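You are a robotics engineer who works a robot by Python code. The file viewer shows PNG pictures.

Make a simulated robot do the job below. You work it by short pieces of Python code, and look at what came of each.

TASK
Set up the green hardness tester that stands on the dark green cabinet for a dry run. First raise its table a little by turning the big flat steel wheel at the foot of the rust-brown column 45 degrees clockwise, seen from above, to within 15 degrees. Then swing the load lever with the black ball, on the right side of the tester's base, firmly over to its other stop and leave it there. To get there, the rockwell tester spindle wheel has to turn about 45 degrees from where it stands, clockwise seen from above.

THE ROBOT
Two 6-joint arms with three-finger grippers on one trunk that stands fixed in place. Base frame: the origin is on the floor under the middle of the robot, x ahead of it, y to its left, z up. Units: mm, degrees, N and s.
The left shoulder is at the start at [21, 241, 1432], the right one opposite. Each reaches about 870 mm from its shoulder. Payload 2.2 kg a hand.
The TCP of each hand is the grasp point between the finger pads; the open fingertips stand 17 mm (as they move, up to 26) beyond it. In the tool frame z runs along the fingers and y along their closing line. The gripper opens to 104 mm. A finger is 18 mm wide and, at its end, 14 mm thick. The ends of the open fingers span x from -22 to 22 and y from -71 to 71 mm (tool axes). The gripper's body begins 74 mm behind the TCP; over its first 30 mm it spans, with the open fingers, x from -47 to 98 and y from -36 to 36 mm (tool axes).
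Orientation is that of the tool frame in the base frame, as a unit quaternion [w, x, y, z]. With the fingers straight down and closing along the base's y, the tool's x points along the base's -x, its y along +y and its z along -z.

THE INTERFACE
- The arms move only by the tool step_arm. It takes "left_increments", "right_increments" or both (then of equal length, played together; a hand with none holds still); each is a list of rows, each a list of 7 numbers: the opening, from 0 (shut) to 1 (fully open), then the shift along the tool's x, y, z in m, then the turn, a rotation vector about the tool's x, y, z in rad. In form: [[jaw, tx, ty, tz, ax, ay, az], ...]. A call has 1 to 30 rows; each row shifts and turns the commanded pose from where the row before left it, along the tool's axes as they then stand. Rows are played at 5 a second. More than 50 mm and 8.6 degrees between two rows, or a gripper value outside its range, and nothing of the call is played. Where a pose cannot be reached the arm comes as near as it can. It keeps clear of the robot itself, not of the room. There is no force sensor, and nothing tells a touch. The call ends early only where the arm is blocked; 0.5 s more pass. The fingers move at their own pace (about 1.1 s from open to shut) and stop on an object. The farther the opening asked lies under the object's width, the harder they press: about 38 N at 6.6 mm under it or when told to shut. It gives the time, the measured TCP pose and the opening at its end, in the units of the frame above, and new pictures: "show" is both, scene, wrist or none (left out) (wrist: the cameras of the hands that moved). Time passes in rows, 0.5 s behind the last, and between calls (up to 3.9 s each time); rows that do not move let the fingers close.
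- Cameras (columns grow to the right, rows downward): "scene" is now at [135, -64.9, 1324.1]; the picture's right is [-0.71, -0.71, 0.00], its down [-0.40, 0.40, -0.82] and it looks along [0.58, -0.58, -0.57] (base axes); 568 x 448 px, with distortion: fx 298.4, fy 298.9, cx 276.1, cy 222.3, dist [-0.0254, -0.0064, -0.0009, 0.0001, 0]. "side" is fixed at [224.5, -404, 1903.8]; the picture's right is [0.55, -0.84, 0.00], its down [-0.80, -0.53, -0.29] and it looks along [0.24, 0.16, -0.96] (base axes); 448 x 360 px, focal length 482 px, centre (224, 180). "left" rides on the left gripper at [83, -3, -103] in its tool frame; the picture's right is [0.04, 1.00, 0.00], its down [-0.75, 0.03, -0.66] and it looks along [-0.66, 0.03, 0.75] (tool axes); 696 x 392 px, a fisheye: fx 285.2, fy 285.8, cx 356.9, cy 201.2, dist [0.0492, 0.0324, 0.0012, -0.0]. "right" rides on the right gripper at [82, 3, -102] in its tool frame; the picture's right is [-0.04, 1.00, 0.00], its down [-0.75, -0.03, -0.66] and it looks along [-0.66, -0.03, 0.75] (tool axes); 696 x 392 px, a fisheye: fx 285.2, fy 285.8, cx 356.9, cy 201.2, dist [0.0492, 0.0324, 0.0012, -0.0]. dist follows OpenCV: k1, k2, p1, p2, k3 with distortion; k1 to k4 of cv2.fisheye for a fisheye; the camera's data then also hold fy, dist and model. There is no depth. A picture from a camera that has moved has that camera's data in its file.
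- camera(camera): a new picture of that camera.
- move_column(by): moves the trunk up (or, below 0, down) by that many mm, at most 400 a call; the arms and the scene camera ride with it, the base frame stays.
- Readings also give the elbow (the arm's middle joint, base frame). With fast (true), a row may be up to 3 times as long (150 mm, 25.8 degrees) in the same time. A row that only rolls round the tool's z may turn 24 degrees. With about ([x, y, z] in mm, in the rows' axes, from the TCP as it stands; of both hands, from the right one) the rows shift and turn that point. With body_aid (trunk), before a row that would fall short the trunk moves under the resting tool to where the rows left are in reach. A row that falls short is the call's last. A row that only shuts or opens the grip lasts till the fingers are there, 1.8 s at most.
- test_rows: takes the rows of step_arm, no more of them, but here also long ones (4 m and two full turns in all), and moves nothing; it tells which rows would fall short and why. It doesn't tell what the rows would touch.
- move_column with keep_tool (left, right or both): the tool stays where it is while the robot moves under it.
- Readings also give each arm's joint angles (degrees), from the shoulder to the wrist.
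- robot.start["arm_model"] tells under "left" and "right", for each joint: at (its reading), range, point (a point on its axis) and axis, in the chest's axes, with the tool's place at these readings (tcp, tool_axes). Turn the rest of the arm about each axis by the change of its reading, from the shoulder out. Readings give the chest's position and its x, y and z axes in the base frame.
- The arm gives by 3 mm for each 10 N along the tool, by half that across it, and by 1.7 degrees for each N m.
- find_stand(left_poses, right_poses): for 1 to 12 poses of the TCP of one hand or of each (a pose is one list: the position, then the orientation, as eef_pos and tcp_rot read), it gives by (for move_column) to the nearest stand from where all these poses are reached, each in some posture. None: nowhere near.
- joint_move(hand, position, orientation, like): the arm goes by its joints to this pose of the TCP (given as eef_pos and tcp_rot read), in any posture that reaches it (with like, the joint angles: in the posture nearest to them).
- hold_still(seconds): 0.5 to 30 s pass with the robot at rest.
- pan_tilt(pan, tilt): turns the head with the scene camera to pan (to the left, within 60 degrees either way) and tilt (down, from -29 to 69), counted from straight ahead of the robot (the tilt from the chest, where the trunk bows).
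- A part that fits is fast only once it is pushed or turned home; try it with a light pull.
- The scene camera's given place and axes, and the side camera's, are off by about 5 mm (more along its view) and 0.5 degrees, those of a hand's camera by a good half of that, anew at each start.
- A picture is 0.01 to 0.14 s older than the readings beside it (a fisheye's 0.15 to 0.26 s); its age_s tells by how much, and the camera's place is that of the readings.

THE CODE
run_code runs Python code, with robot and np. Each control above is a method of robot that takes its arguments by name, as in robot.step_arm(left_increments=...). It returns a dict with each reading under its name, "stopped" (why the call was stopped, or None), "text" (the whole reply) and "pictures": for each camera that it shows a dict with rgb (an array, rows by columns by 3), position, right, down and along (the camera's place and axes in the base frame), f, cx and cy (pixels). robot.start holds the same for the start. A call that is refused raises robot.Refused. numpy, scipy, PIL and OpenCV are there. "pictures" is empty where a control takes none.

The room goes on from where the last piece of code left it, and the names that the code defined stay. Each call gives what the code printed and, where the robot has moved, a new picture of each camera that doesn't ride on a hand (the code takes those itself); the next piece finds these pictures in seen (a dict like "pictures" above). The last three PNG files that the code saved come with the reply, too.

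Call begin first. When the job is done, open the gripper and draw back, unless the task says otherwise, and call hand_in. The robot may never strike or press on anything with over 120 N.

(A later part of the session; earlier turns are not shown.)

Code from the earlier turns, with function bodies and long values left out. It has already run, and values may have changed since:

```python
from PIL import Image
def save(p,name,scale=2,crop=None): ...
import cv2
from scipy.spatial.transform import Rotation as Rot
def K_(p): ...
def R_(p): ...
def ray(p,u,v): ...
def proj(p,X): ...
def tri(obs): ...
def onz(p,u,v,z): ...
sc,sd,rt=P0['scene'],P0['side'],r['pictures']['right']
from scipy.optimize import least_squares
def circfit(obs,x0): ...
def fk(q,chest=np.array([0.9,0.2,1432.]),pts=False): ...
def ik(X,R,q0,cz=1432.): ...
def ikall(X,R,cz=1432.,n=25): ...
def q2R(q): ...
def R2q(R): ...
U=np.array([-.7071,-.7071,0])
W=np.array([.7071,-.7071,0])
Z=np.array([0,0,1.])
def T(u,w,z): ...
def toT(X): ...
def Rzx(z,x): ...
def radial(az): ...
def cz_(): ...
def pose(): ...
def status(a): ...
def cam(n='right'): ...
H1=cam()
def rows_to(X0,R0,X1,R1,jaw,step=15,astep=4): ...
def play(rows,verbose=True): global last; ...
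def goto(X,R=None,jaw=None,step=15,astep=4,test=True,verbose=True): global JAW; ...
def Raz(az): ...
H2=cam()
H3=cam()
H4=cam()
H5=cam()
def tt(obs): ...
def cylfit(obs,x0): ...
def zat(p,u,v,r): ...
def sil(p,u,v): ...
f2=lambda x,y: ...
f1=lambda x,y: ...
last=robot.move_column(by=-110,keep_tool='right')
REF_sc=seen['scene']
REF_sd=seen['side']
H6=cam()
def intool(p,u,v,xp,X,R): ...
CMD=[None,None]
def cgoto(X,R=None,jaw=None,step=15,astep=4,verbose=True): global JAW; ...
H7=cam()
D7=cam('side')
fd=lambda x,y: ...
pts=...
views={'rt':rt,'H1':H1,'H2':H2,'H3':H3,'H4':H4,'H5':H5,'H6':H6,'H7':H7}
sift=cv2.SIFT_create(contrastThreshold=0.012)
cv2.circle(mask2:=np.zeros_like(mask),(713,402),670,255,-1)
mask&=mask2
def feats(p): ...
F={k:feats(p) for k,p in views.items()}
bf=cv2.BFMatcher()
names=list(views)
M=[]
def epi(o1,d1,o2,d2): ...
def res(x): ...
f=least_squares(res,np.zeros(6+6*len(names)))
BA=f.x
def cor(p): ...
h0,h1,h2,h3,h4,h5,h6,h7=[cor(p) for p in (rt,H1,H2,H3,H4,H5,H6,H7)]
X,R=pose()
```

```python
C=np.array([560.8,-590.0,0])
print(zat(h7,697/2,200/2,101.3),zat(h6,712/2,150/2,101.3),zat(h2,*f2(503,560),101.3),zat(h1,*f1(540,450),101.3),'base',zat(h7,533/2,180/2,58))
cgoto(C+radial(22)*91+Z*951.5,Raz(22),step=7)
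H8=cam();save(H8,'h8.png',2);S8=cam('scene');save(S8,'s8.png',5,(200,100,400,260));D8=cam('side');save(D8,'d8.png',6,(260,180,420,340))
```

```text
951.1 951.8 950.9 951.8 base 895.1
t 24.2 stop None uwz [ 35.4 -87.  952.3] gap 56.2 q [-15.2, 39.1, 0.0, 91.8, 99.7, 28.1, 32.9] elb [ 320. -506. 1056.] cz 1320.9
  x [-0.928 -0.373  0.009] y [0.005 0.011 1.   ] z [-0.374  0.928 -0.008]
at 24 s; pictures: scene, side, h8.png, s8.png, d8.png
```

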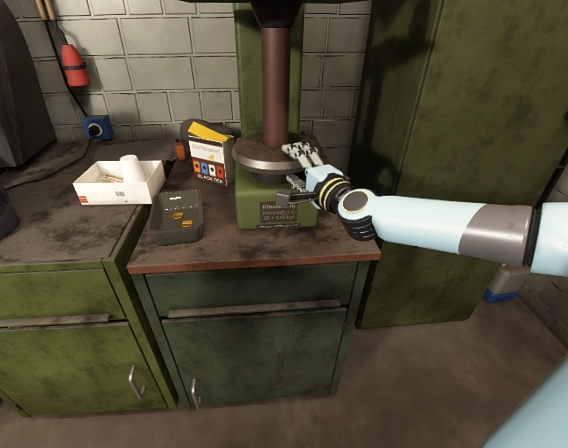

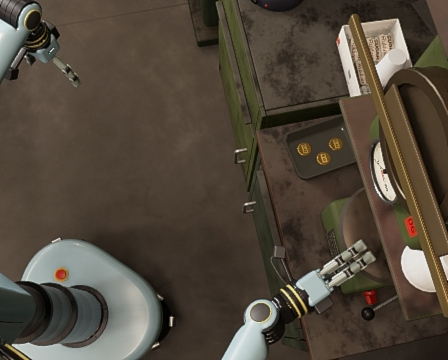

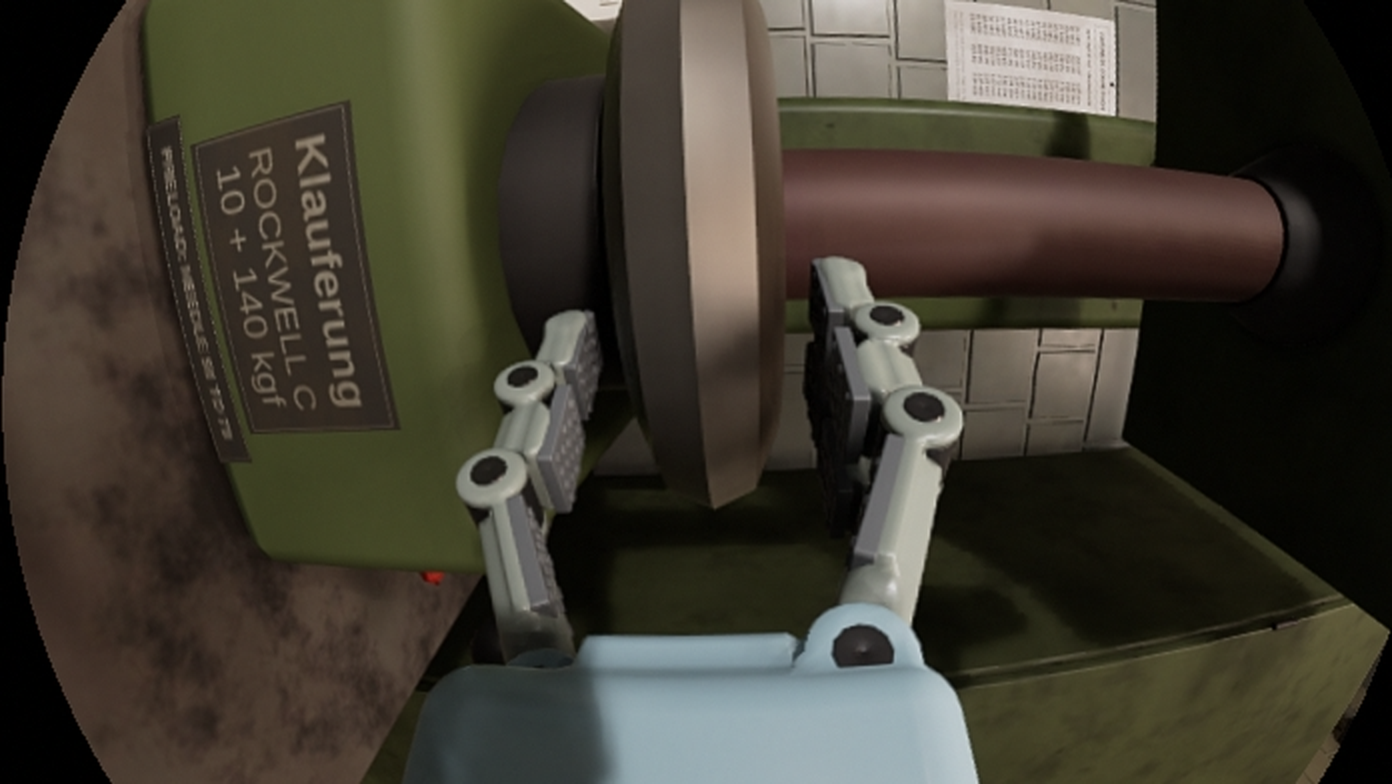

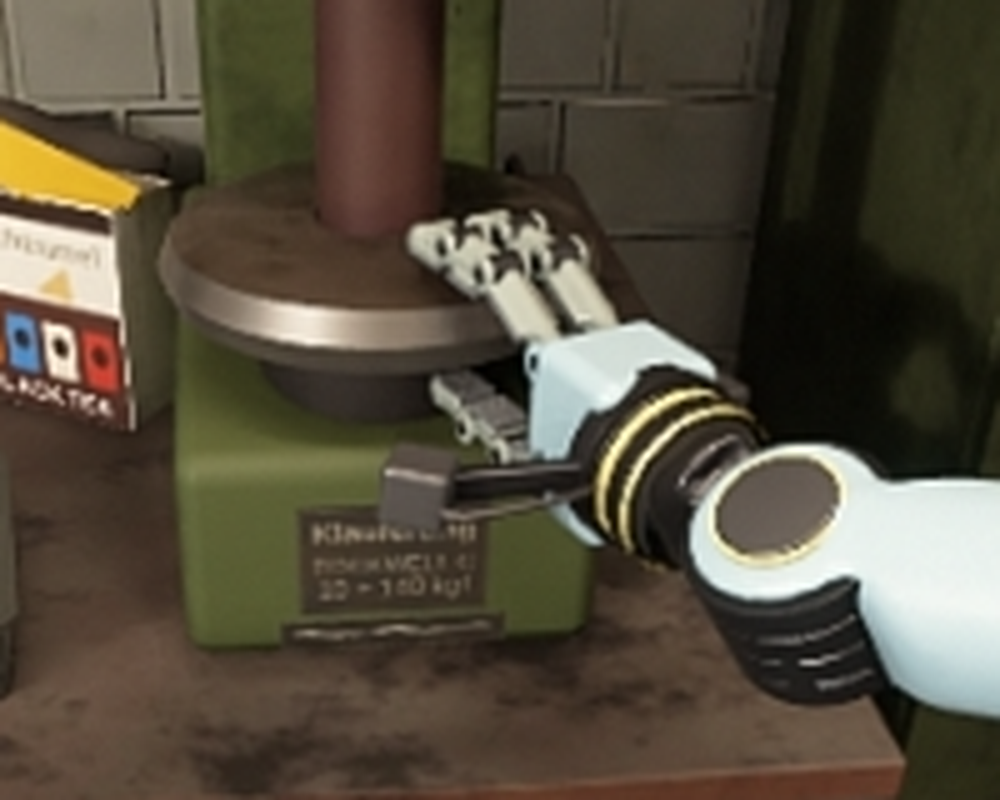

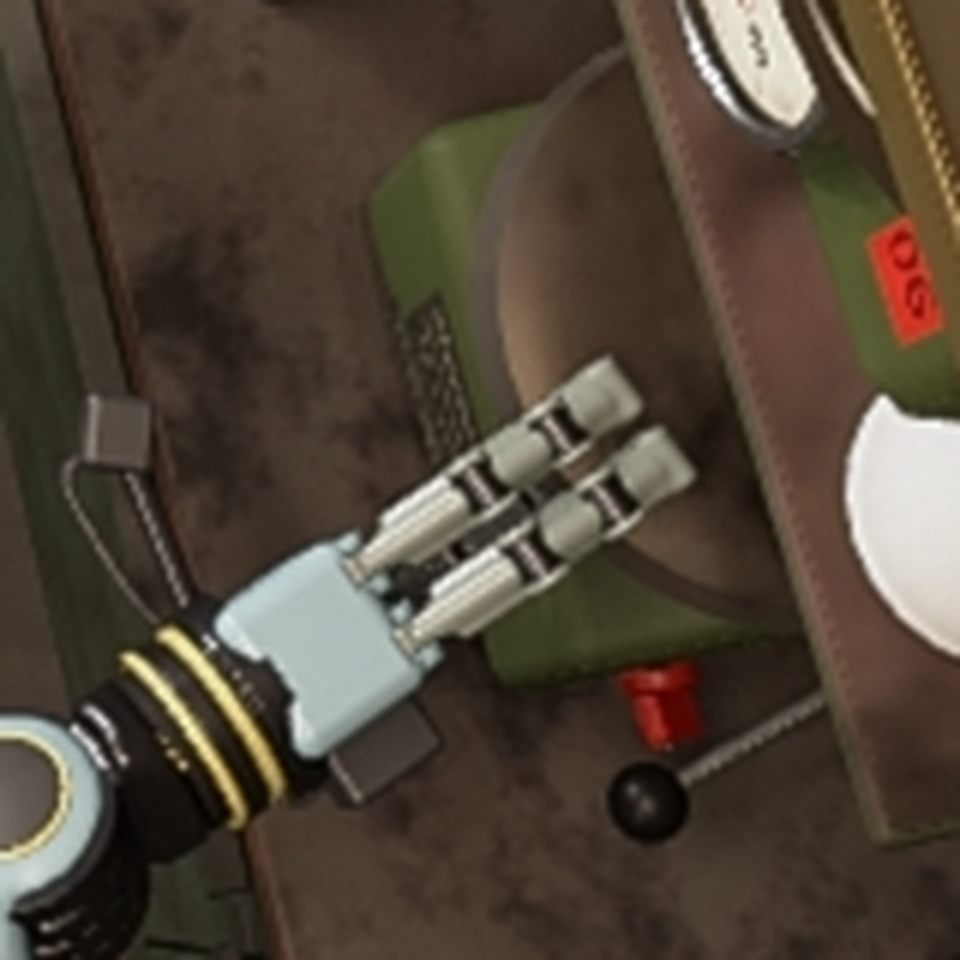

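```python
cgoto(C+radial(22)*87+Z*951.0,Raz(22),step=7)
for j in (0.45,0.38,0.0):
    JAW=j;play([[j,0,0,0,0,0,0]]*2)
H9=cam();save(H9,'h9.png',2);S9=cam('scene');save(S9,'s9.png',5,(200,100,400,260));D9=cam('side');save(D9,'d9.png',6,(260,180,420,340))
```

```text
t 24.6 stop None uwz [ 33.4 -82.4 951.5] gap 56.2 q [-14.3, 38.7, 0.0, 90.9, 98.9, 27.5, 33.2] elb [ 314. -503. 1059.] cz 1320.9
  x [-0.928 -0.373  0.007] y [0.004 0.008 1.   ] z [-0.373  0.928 -0.006]
t 25.4 stop None uwz [ 33.4 -82.5 949.4] gap 46.7 q [-14.4, 38.7, 0.0, 90.7, 98.7, 27.5, 33.5] elb [ 314. -503. 1059.] cz 1320.9
  x [-0.928 -0.373  0.007] y [0.004 0.008 1.   ] z [-0.373  0.928 -0.006]
t 26.2 stop None uwz [ 33.  -81.8 952.1] gap 40.3 q [-14.2, 38.6, 0.0, 90.5, 97.3, 27.7, 34.4] elb [ 314. -506. 1057.] cz 1320.9
  x [-0.928 -0.373  0.004] y [ 0.007 -0.007  1.   ] z [-0.373  0.928  0.009]
t 27.0 stop None uwz [ 33.  -81.8 952.2] gap 40.3 q [-14.3, 38.7, 0.0, 90.6, 97.8, 27.6, 34.0] elb [ 316. -502. 1057.] cz 1320.9
  x [-0.928 -0.372  0.003] y [ 0.004 -0.002  1.   ] z [-0.372  0.928  0.004]
at 27 s; pictures: scene, side, h9.png, s9.png, d9.png
```

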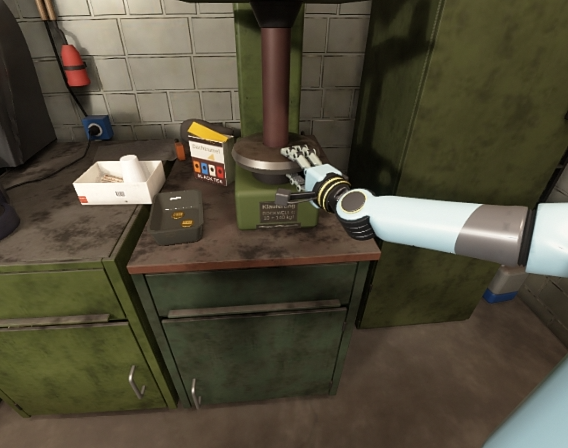

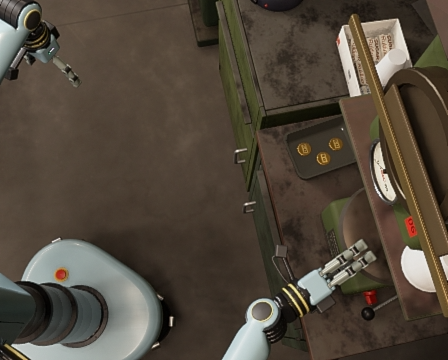

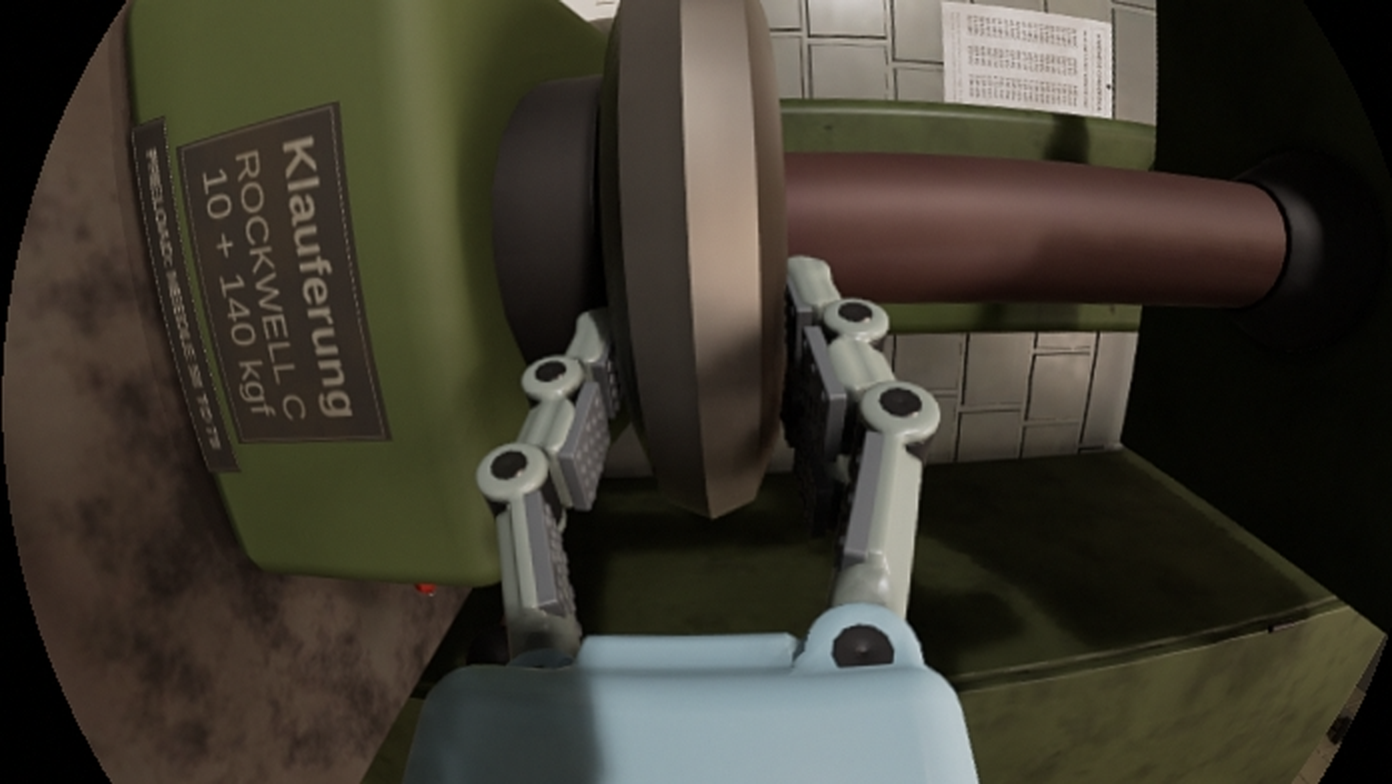

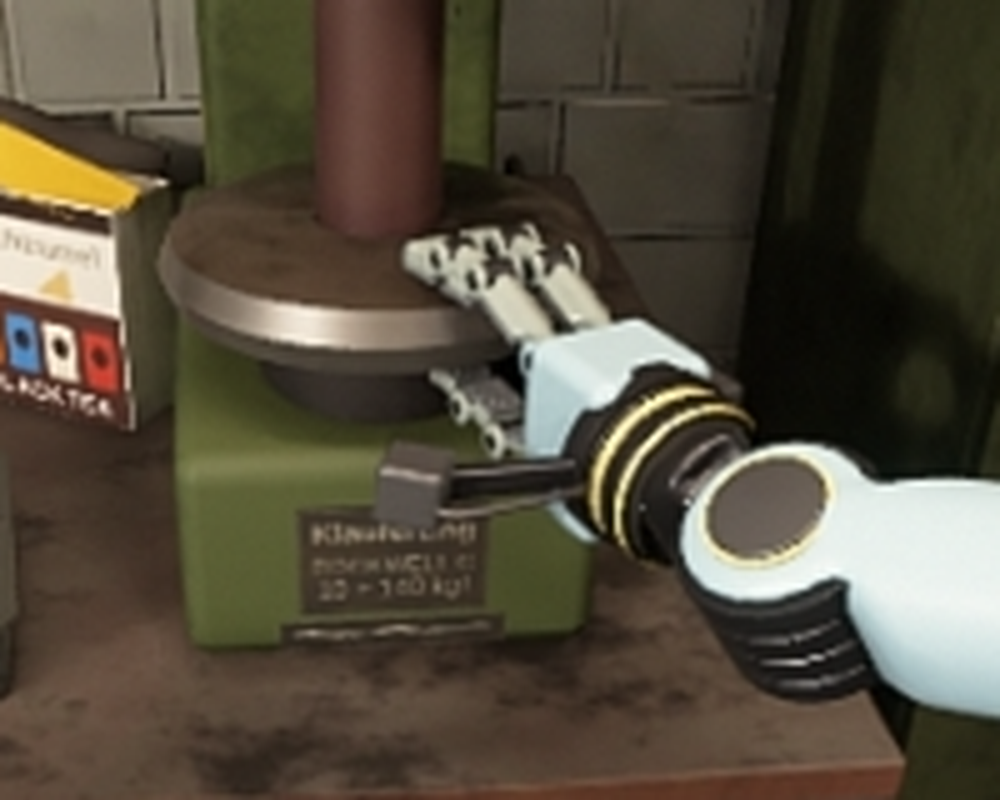

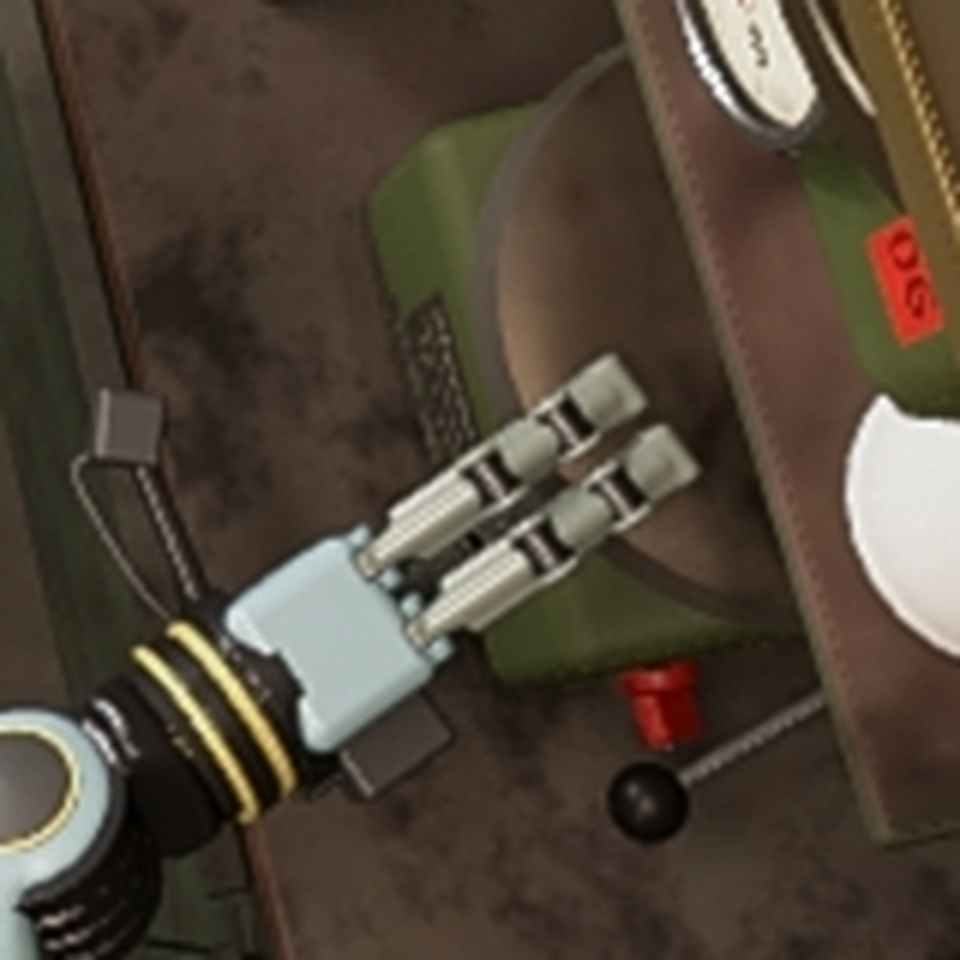

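```python
def arc(az0,az1,rad,z,n):
    rows=[];X0,R0=CMD
    for az in np.linspace(az0,az1,n+1)[1:]:
        X1=C+radial(az)*rad+Z*z;R1=Raz(az);rows+=rows_to(X0,R0,X1,R1,JAW,100,8);X0,R0=X1,R1
    play(rows);CMD[0],CMD[1]=X0,R0
    if 'out of reach' in last['text'] or last['stopped']: print('!!',last['text'])
    X,R=pose();t=toT(X);zz=np.array([U,W,Z])@R[:,2]
    print('az pos',np.degrees(np.arctan2(t[0],-t[1])).round(1),'r',np.hypot(t[0],t[1]).round(1),'az tool',np.degrees(np.arctan2(-zz[0],zz[1])).round(1))
arc(22,7,87,951,10)
H10=cam();save(H10,'h10.png',2);S10=cam('scene');save(S10,'s10.png',5,(200,100,400,260));D10=cam('side');save(D10,'d10.png',6,(260,180,420,340))
```

```text
t 29.4 stop None uwz [ 12.7 -87.5 952. ] gap 39.7 q [-7.4, 27.1, 0.0, 92.1, 109.0, 39.2, 10.4] elb [ 251. -525. 1017.] cz 1320.9
  x [-0.992 -0.125  0.003] y [ 0.003 -0.001  1.   ] z [-0.125  0.992  0.001]
az pos 8.3 r 88.5 az tool 7.2
at 29 s; pictures: scene, side, h10.png, s10.png, d10.png
```

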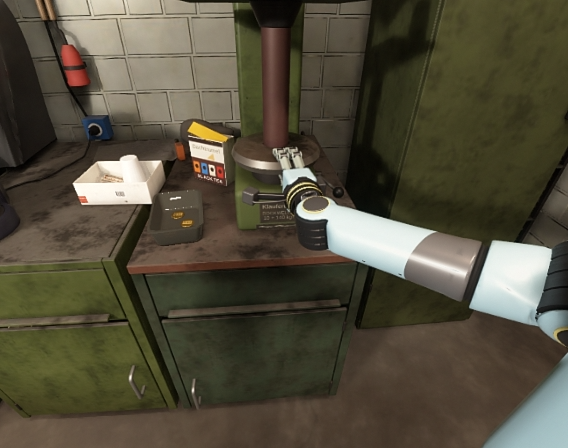

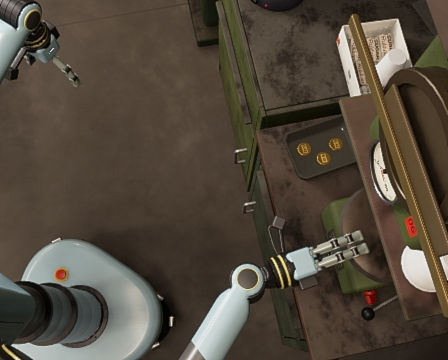

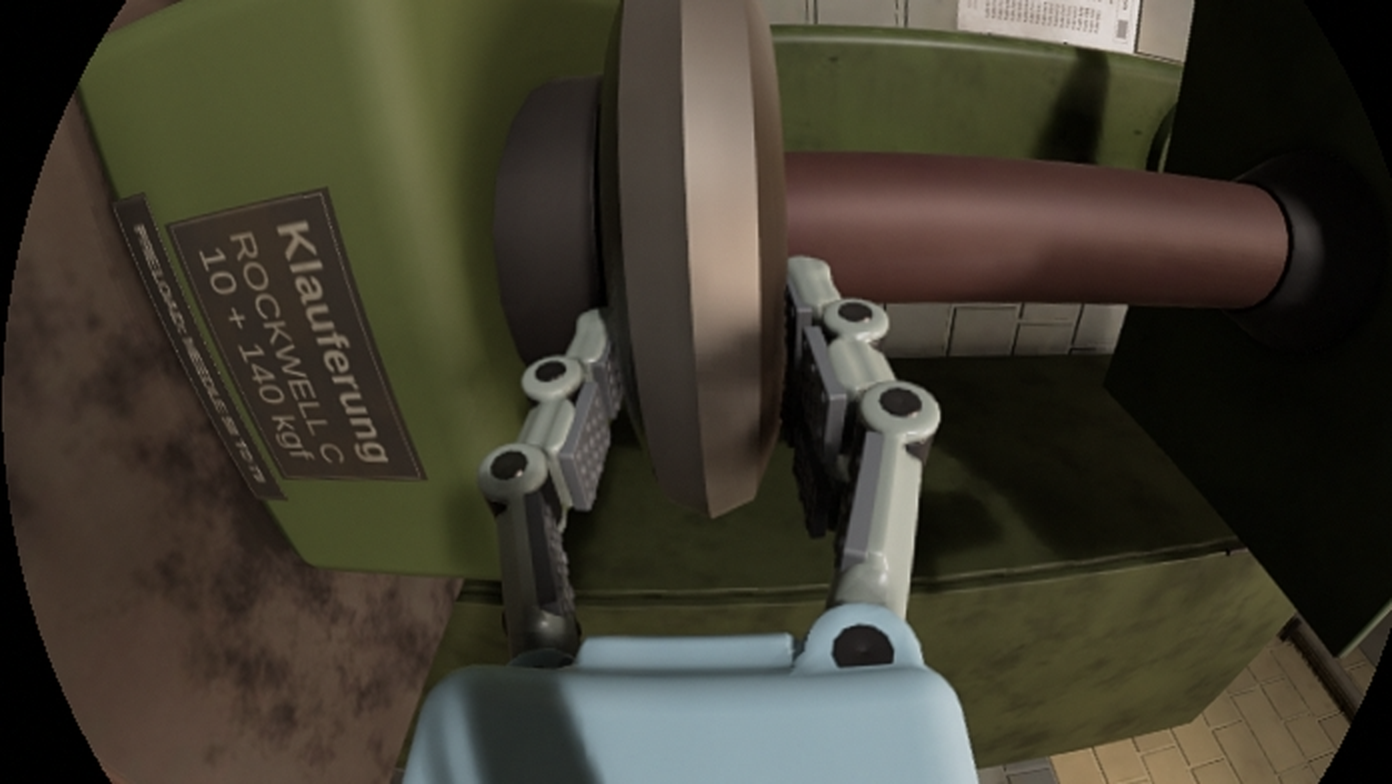

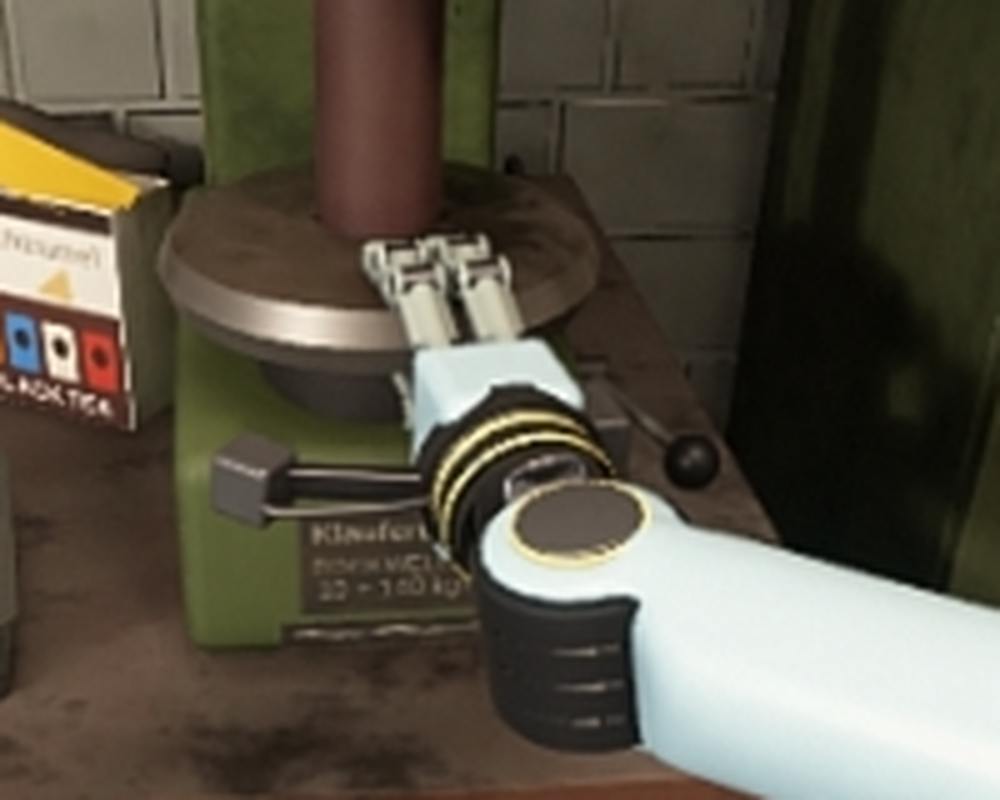

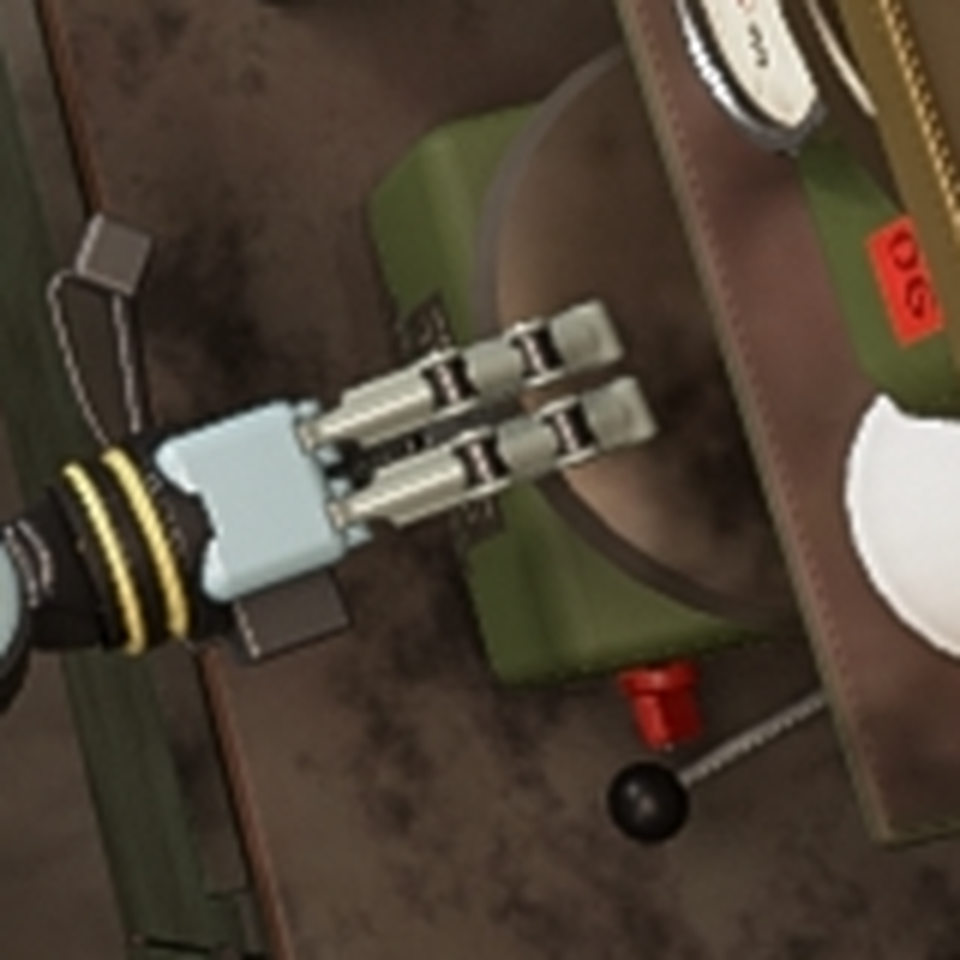

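```python
arc(7,-24,87,951,21)
H11=cam();save(H11,'h11.png',2);S11=cam('scene');save(S11,'s11.png',5,(200,100,400,260));D11=cam('side');save(D11,'d11.png',6,(260,180,420,340))
```

```text
t 34.1 stop None uwz [-36.3 -82.9 952.5] gap 39.7 q [14.9, 8.4, 0.0, 72.8, 96.8, 66.3, 3.5] elb [  90. -511.  997.] cz 1320.9
  x [-0.915  0.402  0.001] y [-0.    -0.003  1.   ] z [0.402 0.915 0.003]
az pos -23.6 r 90.5 az tool -23.7
at 34 s; pictures: scene, side, h11.png, s11.png, d11.png
```

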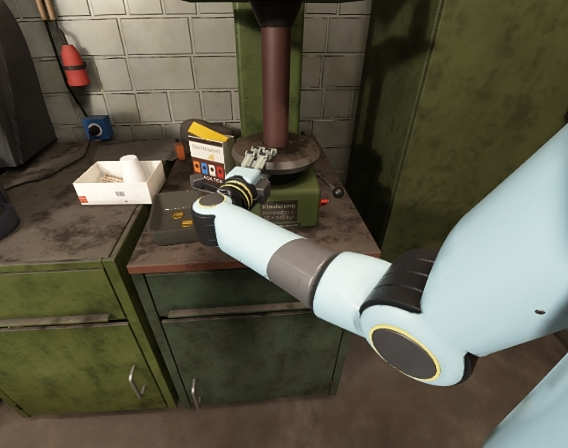

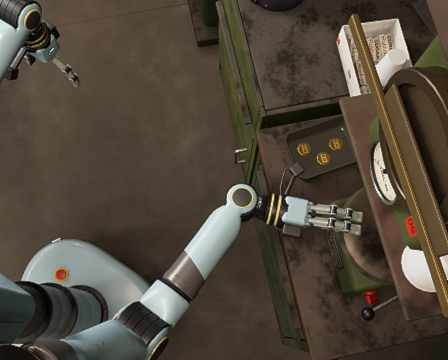

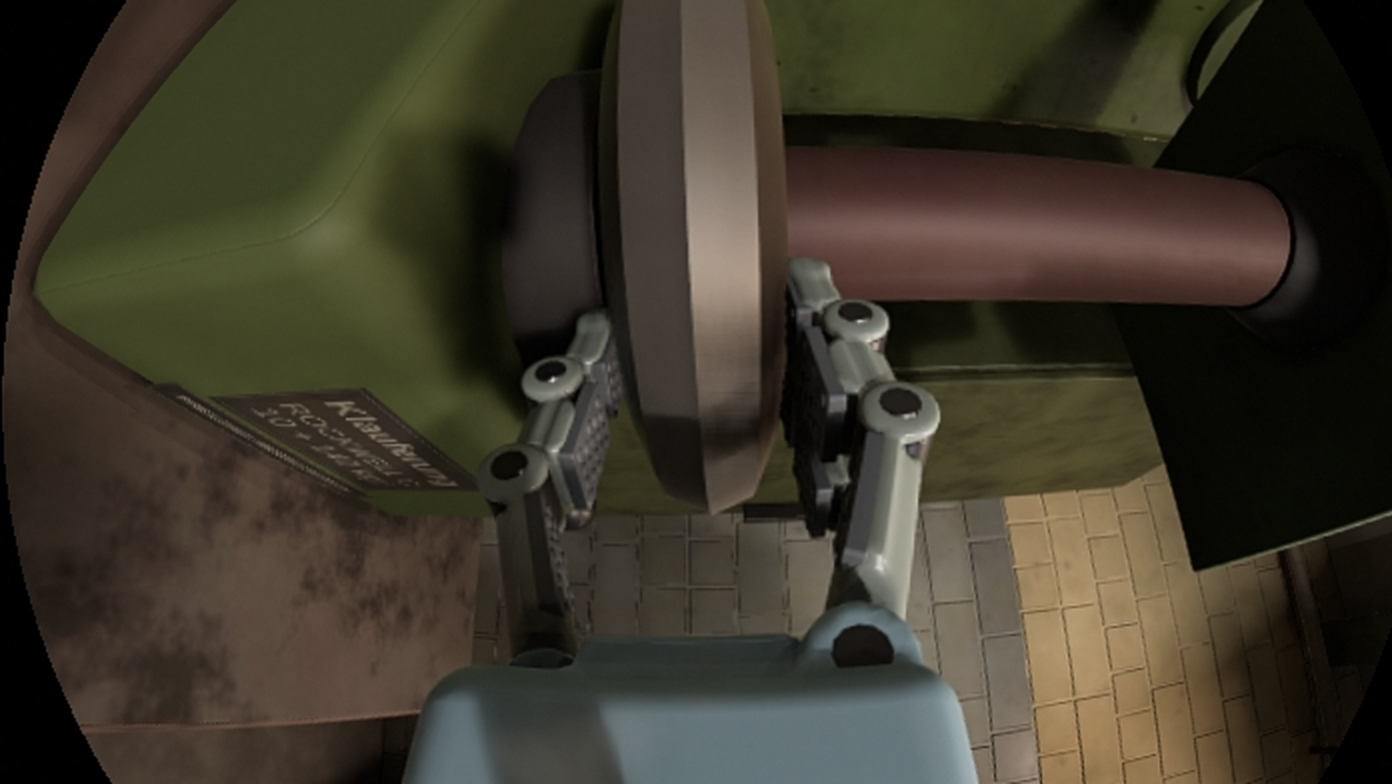

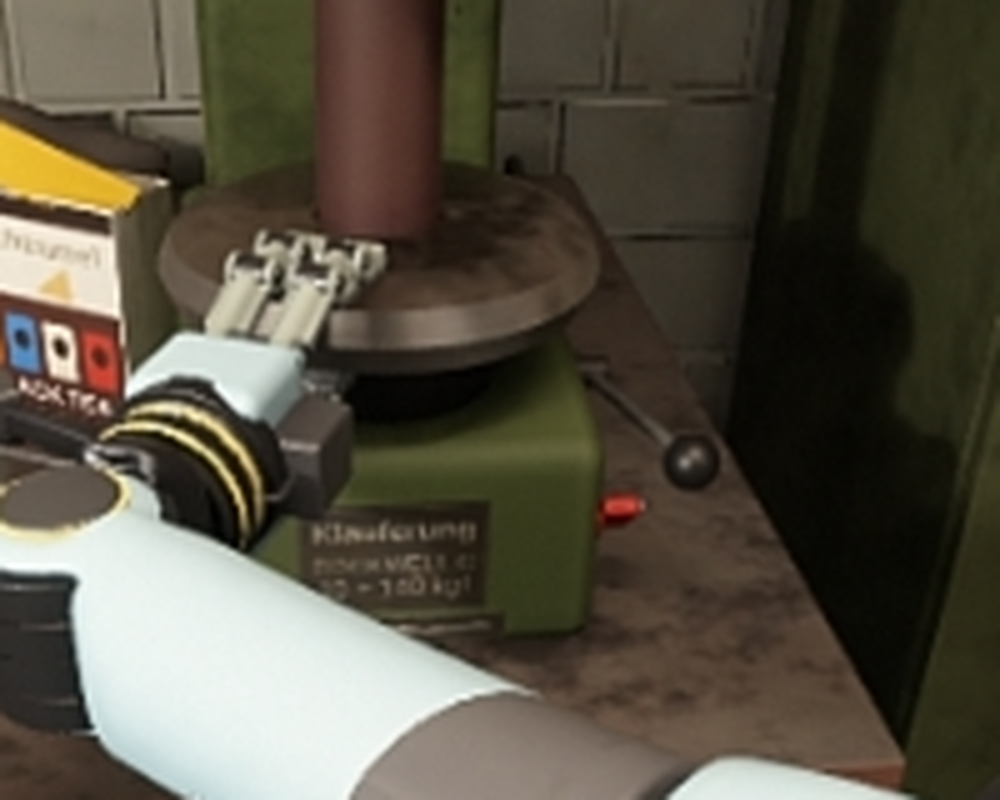

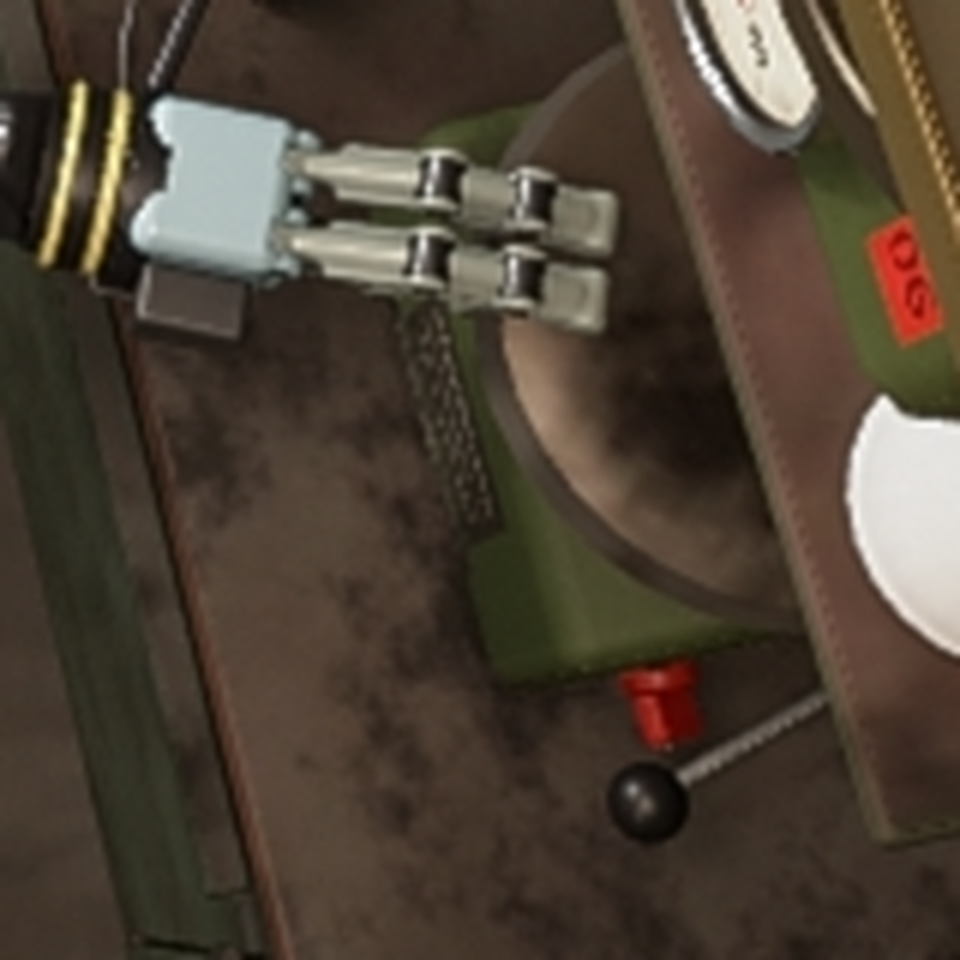

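```python
JAW=0.54;play([[0.54,0,0,0,0,0,0]]*3)
print(robot.test_rows(right_increments=rows_to(CMD[0],CMD[1],C+radial(-24)*150+Z*951,Raz(-24),JAW,8))['text'])
if last['right_finger_gap']>53:
    cgoto(C+radial(-24)*150+Z*951,Raz(-24),step=8)
H12=cam();save(H12,'h12.png',2)
```

```text
t 35.1 stop None uwz [-35.  -83.5 950.1] gap 56.1 q [14.7, 8.4, 0.0, 73.2, 97.5, 66.3, 3.2] elb [  90. -515.  998.] cz 1320.9
  x [-0.915  0.402  0.006] y [0.01  0.007 1.   ] z [ 0.402  0.915 -0.01 ]
every row is in reach
t 37.1 stop None uwz [ -59.  -141.1  951.4] gap 56.1 q [10.2, 1.1, 0.0, 80.2, 91.5, 68.5, 0.8] elb [  77. -562.  989.] cz 1320.9
  x [-0.915  0.402  0.006] y [0.01  0.007 1.   ] z [ 0.402  0.915 -0.01 ]
at 37 s; pictures: scene, side, h12.png
```

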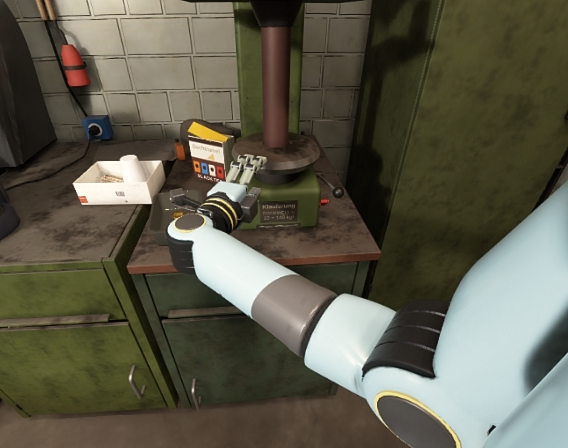

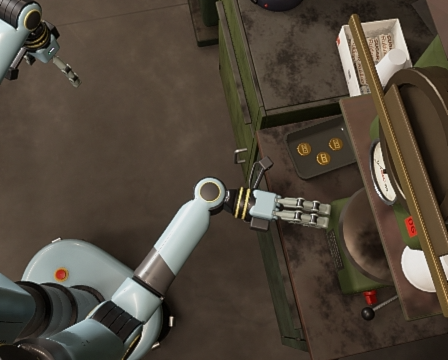

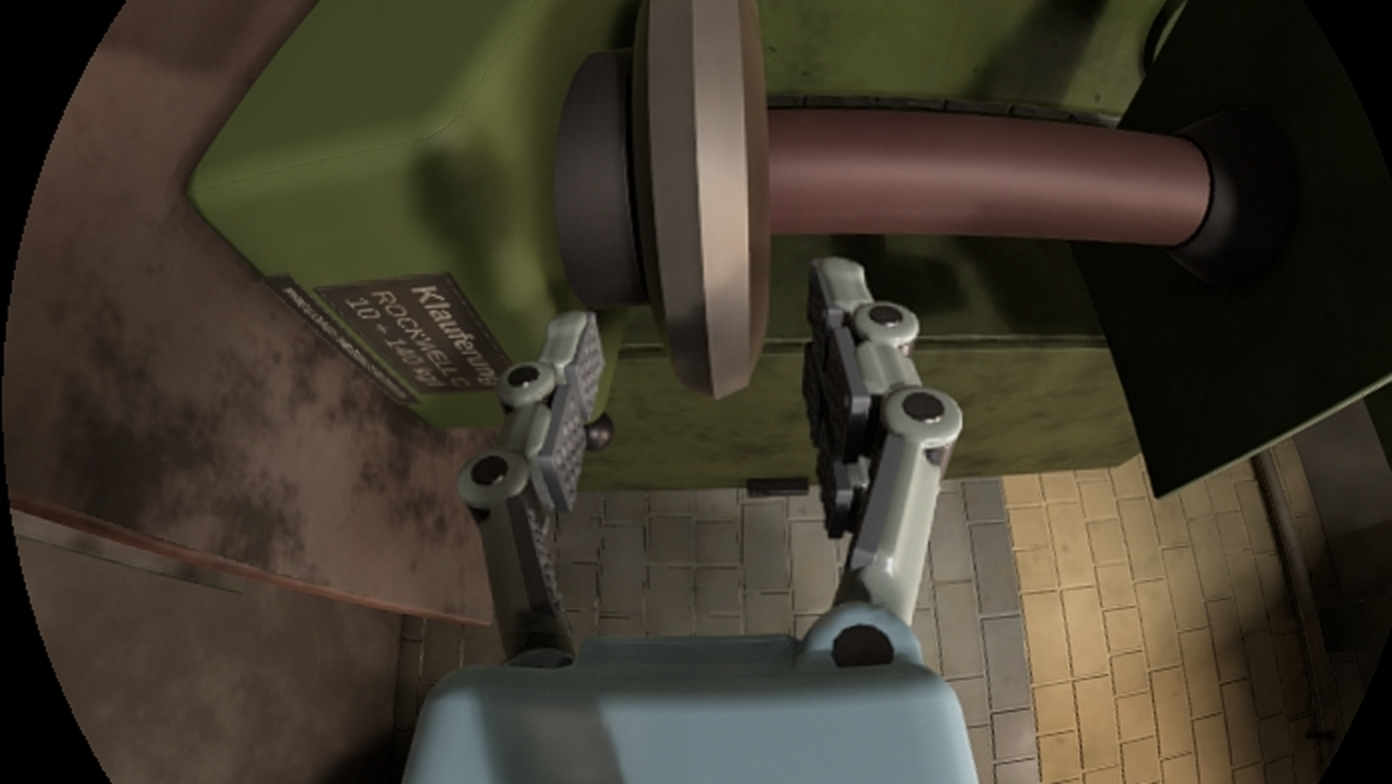

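```python
arc(-24,22,160,953,12)
cgoto(T(225,-172,1008),Raz(70),jaw=1.0,step=15,astep=4)
SA=cam('scene');DA=cam('side');H13=cam();save(H13,'h13.png',2)
def top(p,z=972,n=400,rad=110):
    g=np.linspace(-rad,rad,n);uu,ww=np.meshgrid(g,-g);r_=np.hypot(uu,ww)
    zz=np.interp(r_,[0,72,95,101],[974,974,966,951.5])
    P=C+uu[...,None]*U+ww[...,None]*W+zz[...,None]*Z
    uv=proj(p,P.reshape(-1,3)).reshape(n,n,2).astype(np.float32)
    return cv2.remap(np.asarray(p['rgb']).astype(np.uint8),uv[...,0],uv[...,1],cv2.INTER_CUBIC)
im=np.vstack([np.hstack([top(REF_sc),top(SA)]),np.hstack([top(REF_sd),top(DA)])])
Image.fromarray(np.clip(im*2.0,0,255).astype(np.uint8)).save('cmp.png')
```

```text
t 39.9 stop None uwz [  61.5 -151.3  951.6] gap 56.1 q [-28.4, 41.7, 0.0, 102.3, 99.2, 36.8, 34.8] elb [ 365. -535. 1084.] cz 1320.9
  x [-0.927 -0.374  0.007] y [0.006 0.003 1.   ] z [-0.374  0.927 -0.   ]
az pos 22.1 r 163.3 az tool 22.0
t 41.9 stop None uwz [ 165.9 -166.9  986.8] gap 103.7 q [-67.0, 83.7, 0.0, 89.4, 75.7, 68.6, 94.2] elb [ 393. -403. 1277.] cz 1321.3
  x [-0.612 -0.79   0.012] y [0.012 0.005 1.   ] z [-0.79   0.613  0.007]
!! time_s: 41.9
left_eef_pos: [499.8, 240.7, 882.9]
left_tcp_rot: [0.0, 0.0, 1.0, 0.0]
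left_finger_gap: 104.2
left_joint angles: [24.9, 0.0, 0.0, 85.4, 0.0, -109.4, 0.0]
left_elbow: [192.8, 242.5, 1019.0]
right_eef_pos: [325.5, -589.3, 986.8]
right_tcp_rot: [0.466, 0.469, 0.526, 0.535]
right_finger_gap: 103.7
right_joint angles: [-67.0, 83.7, 0.0, 89.4, 75.7, 68.6, 94.2]
right_elbow: [-2.1, -582.7, 1277.2]
right hand out of reach, approached as far as the arm can: row 8 (row 8: joint 1 at its end (1 is at the shoulder); short by 7.0 mm and 2.0 degrees)
right joints allow a turn about the tool's z of: [70.0, -260.0]
trunk travel left (down, up): [-514.0, 228.0]
chest position: [3.4, 0.4, 1321.3]
chest axes: [[0.9999, 0.0001, -0.0163], [0.0, 1.0, 0.0002], [0.0163, -0.0002, 0.9999]]
head pan, tilt: [-50.0, 35.1]
at 42 s; pictures: scene, side, h13.png, cmp.png
```

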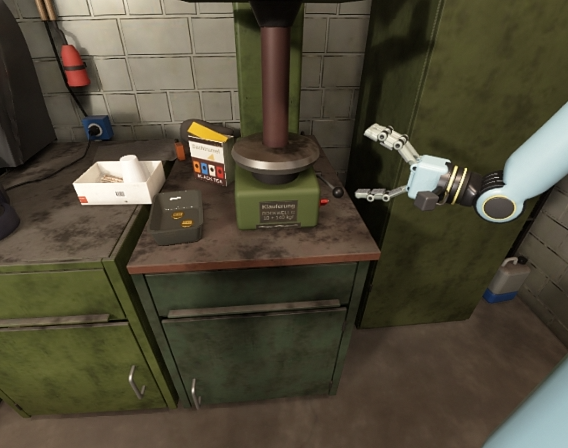

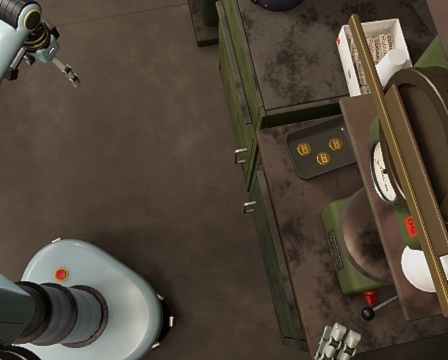

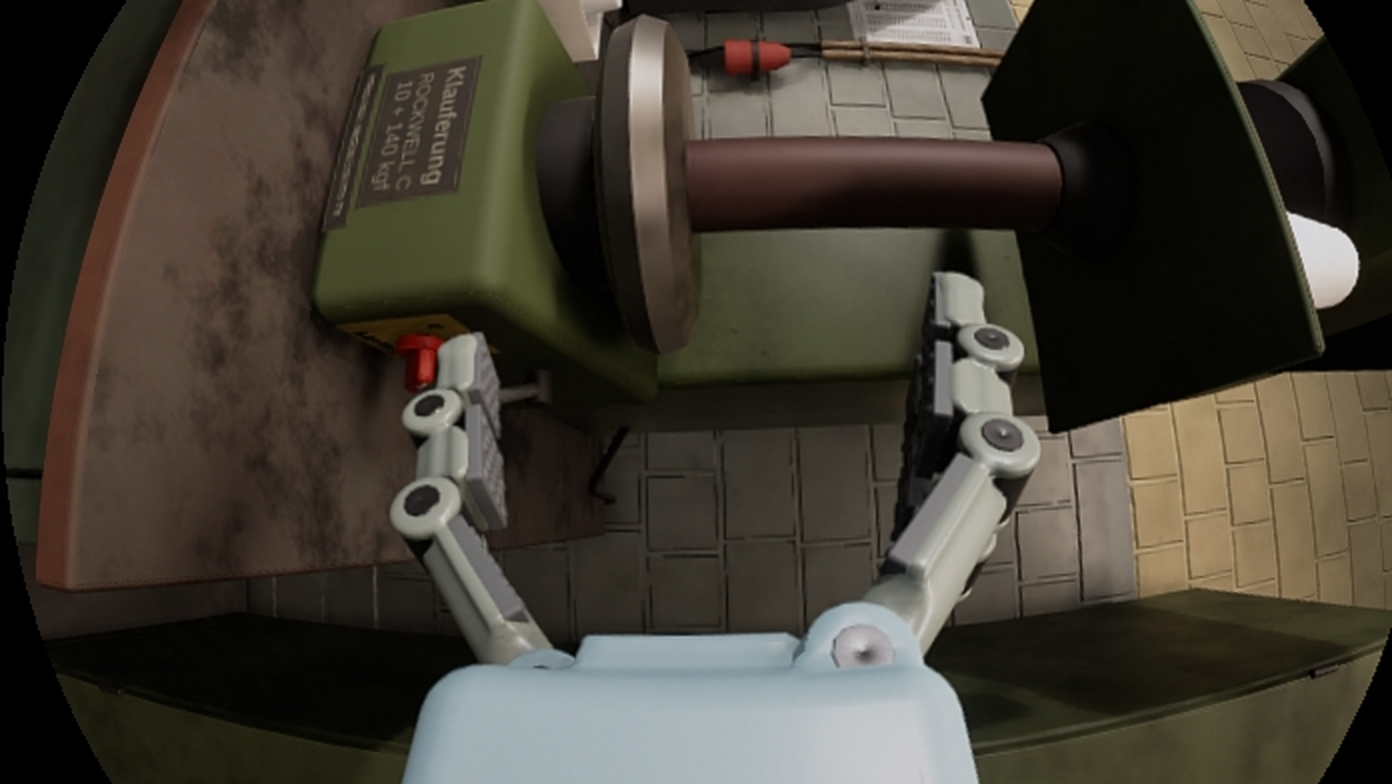

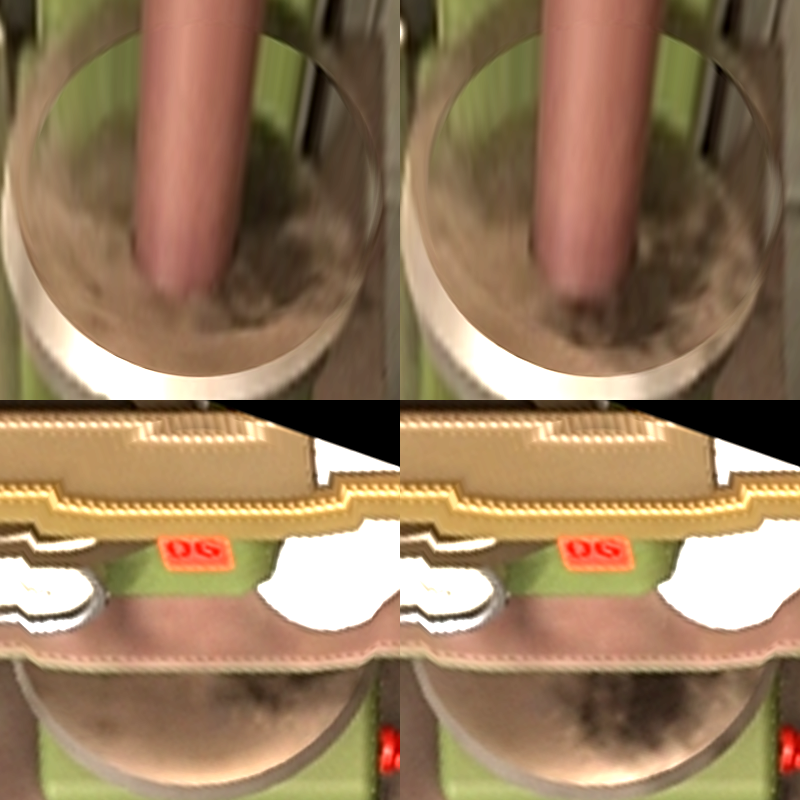

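```python
CMD[0],CMD[1]=pose()
from scipy.ndimage import gaussian_filter
def polar(p,dz,du,dw,rs,azs):
    A,Rr=np.meshgrid(np.radians(azs),rs);zz=np.interp(Rr,[0,72,95,101],[974,974,966,951.5])+dz
    P=C+(Rr*np.sin(A)+du)[...,None]*U+(-Rr*np.cos(A)+dw)[...,None]*W+zz[...,None]*Z
    uv=proj(p,P.reshape(-1,3)).reshape(*A.shape,2).astype(np.float32)
    g=np.log(np.asarray(p['rgb']).astype(np.float32).mean(2)+3)
    o=cv2.remap(g,uv[...,0],uv[...,1],cv2.INTER_CUBIC)
    return gaussian_filter(o,1)-gaussian_filter(o,(6,10))
def bestrot(a,b):
    sc_=[]
    for k in range(0,76):
        x=a[:,k:];y=b[:,:b.shape[1]-k];sc_.append(np.corrcoef(x.ravel(),y.ravel())[0,1])
    return int(np.argmax(sc_)),round(max(sc_),2)
best=[]
for dz in (-12,-9,-6,-3,0):
    for du in (-6,-3,0,3):
        a=polar(REF_sc,dz,du,0,np.arange(40,86),np.arange(-100,110));b=polar(SA,dz,du,0,np.arange(40,86),np.arange(-100,110));best.append((bestrot(a,b),dz,du))
print(sorted(best,key=lambda x:-x[0][1])[:6])
best=[]
for dw in (-14,-10,-6,-2):
    for du in (-8,-4,0):
        a=polar(REF_sd,0,du,dw,np.arange(60,86),np.arange(-50,55));b=polar(DA,0,du,dw,np.arange(60,86),np.arange(-50,55));best.append((bestrot(a,b),dw,du))
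print(sorted(best,key=lambda x:-x[0][1])[:6])
h13=cor(H13)
save(H13,'a.png',6,(160,140,320,240));save(H5,'b.png',6,(160,140,320,250));save(rt,'c.png',6,(150,150,260,250))
```

```text
[((51, np.float64(0.74)), -12, 0), ((43, np.float64(0.72)), -9, -6), ((50, np.float64(0.7)), -12, -3), ((53, np.float64(0.7)), -12, 3), ((45, np.float64(0.69)), -9, -3), ((47, np.float64(0.63)), -9, 0)]
[((41, np.float64(0.8)), -6, -4), ((39, np.float64(0.77)), -2, -4), ((38, np.float64(0.74)), -2, -8), ((40, np.float64(0.73)), -6, -8), ((43, np.float64(0.73)), -6, 0), ((45, np.float64(0.68)), -10, 0)]
at 42 s; pictures: a.png, b.png, c.png
```

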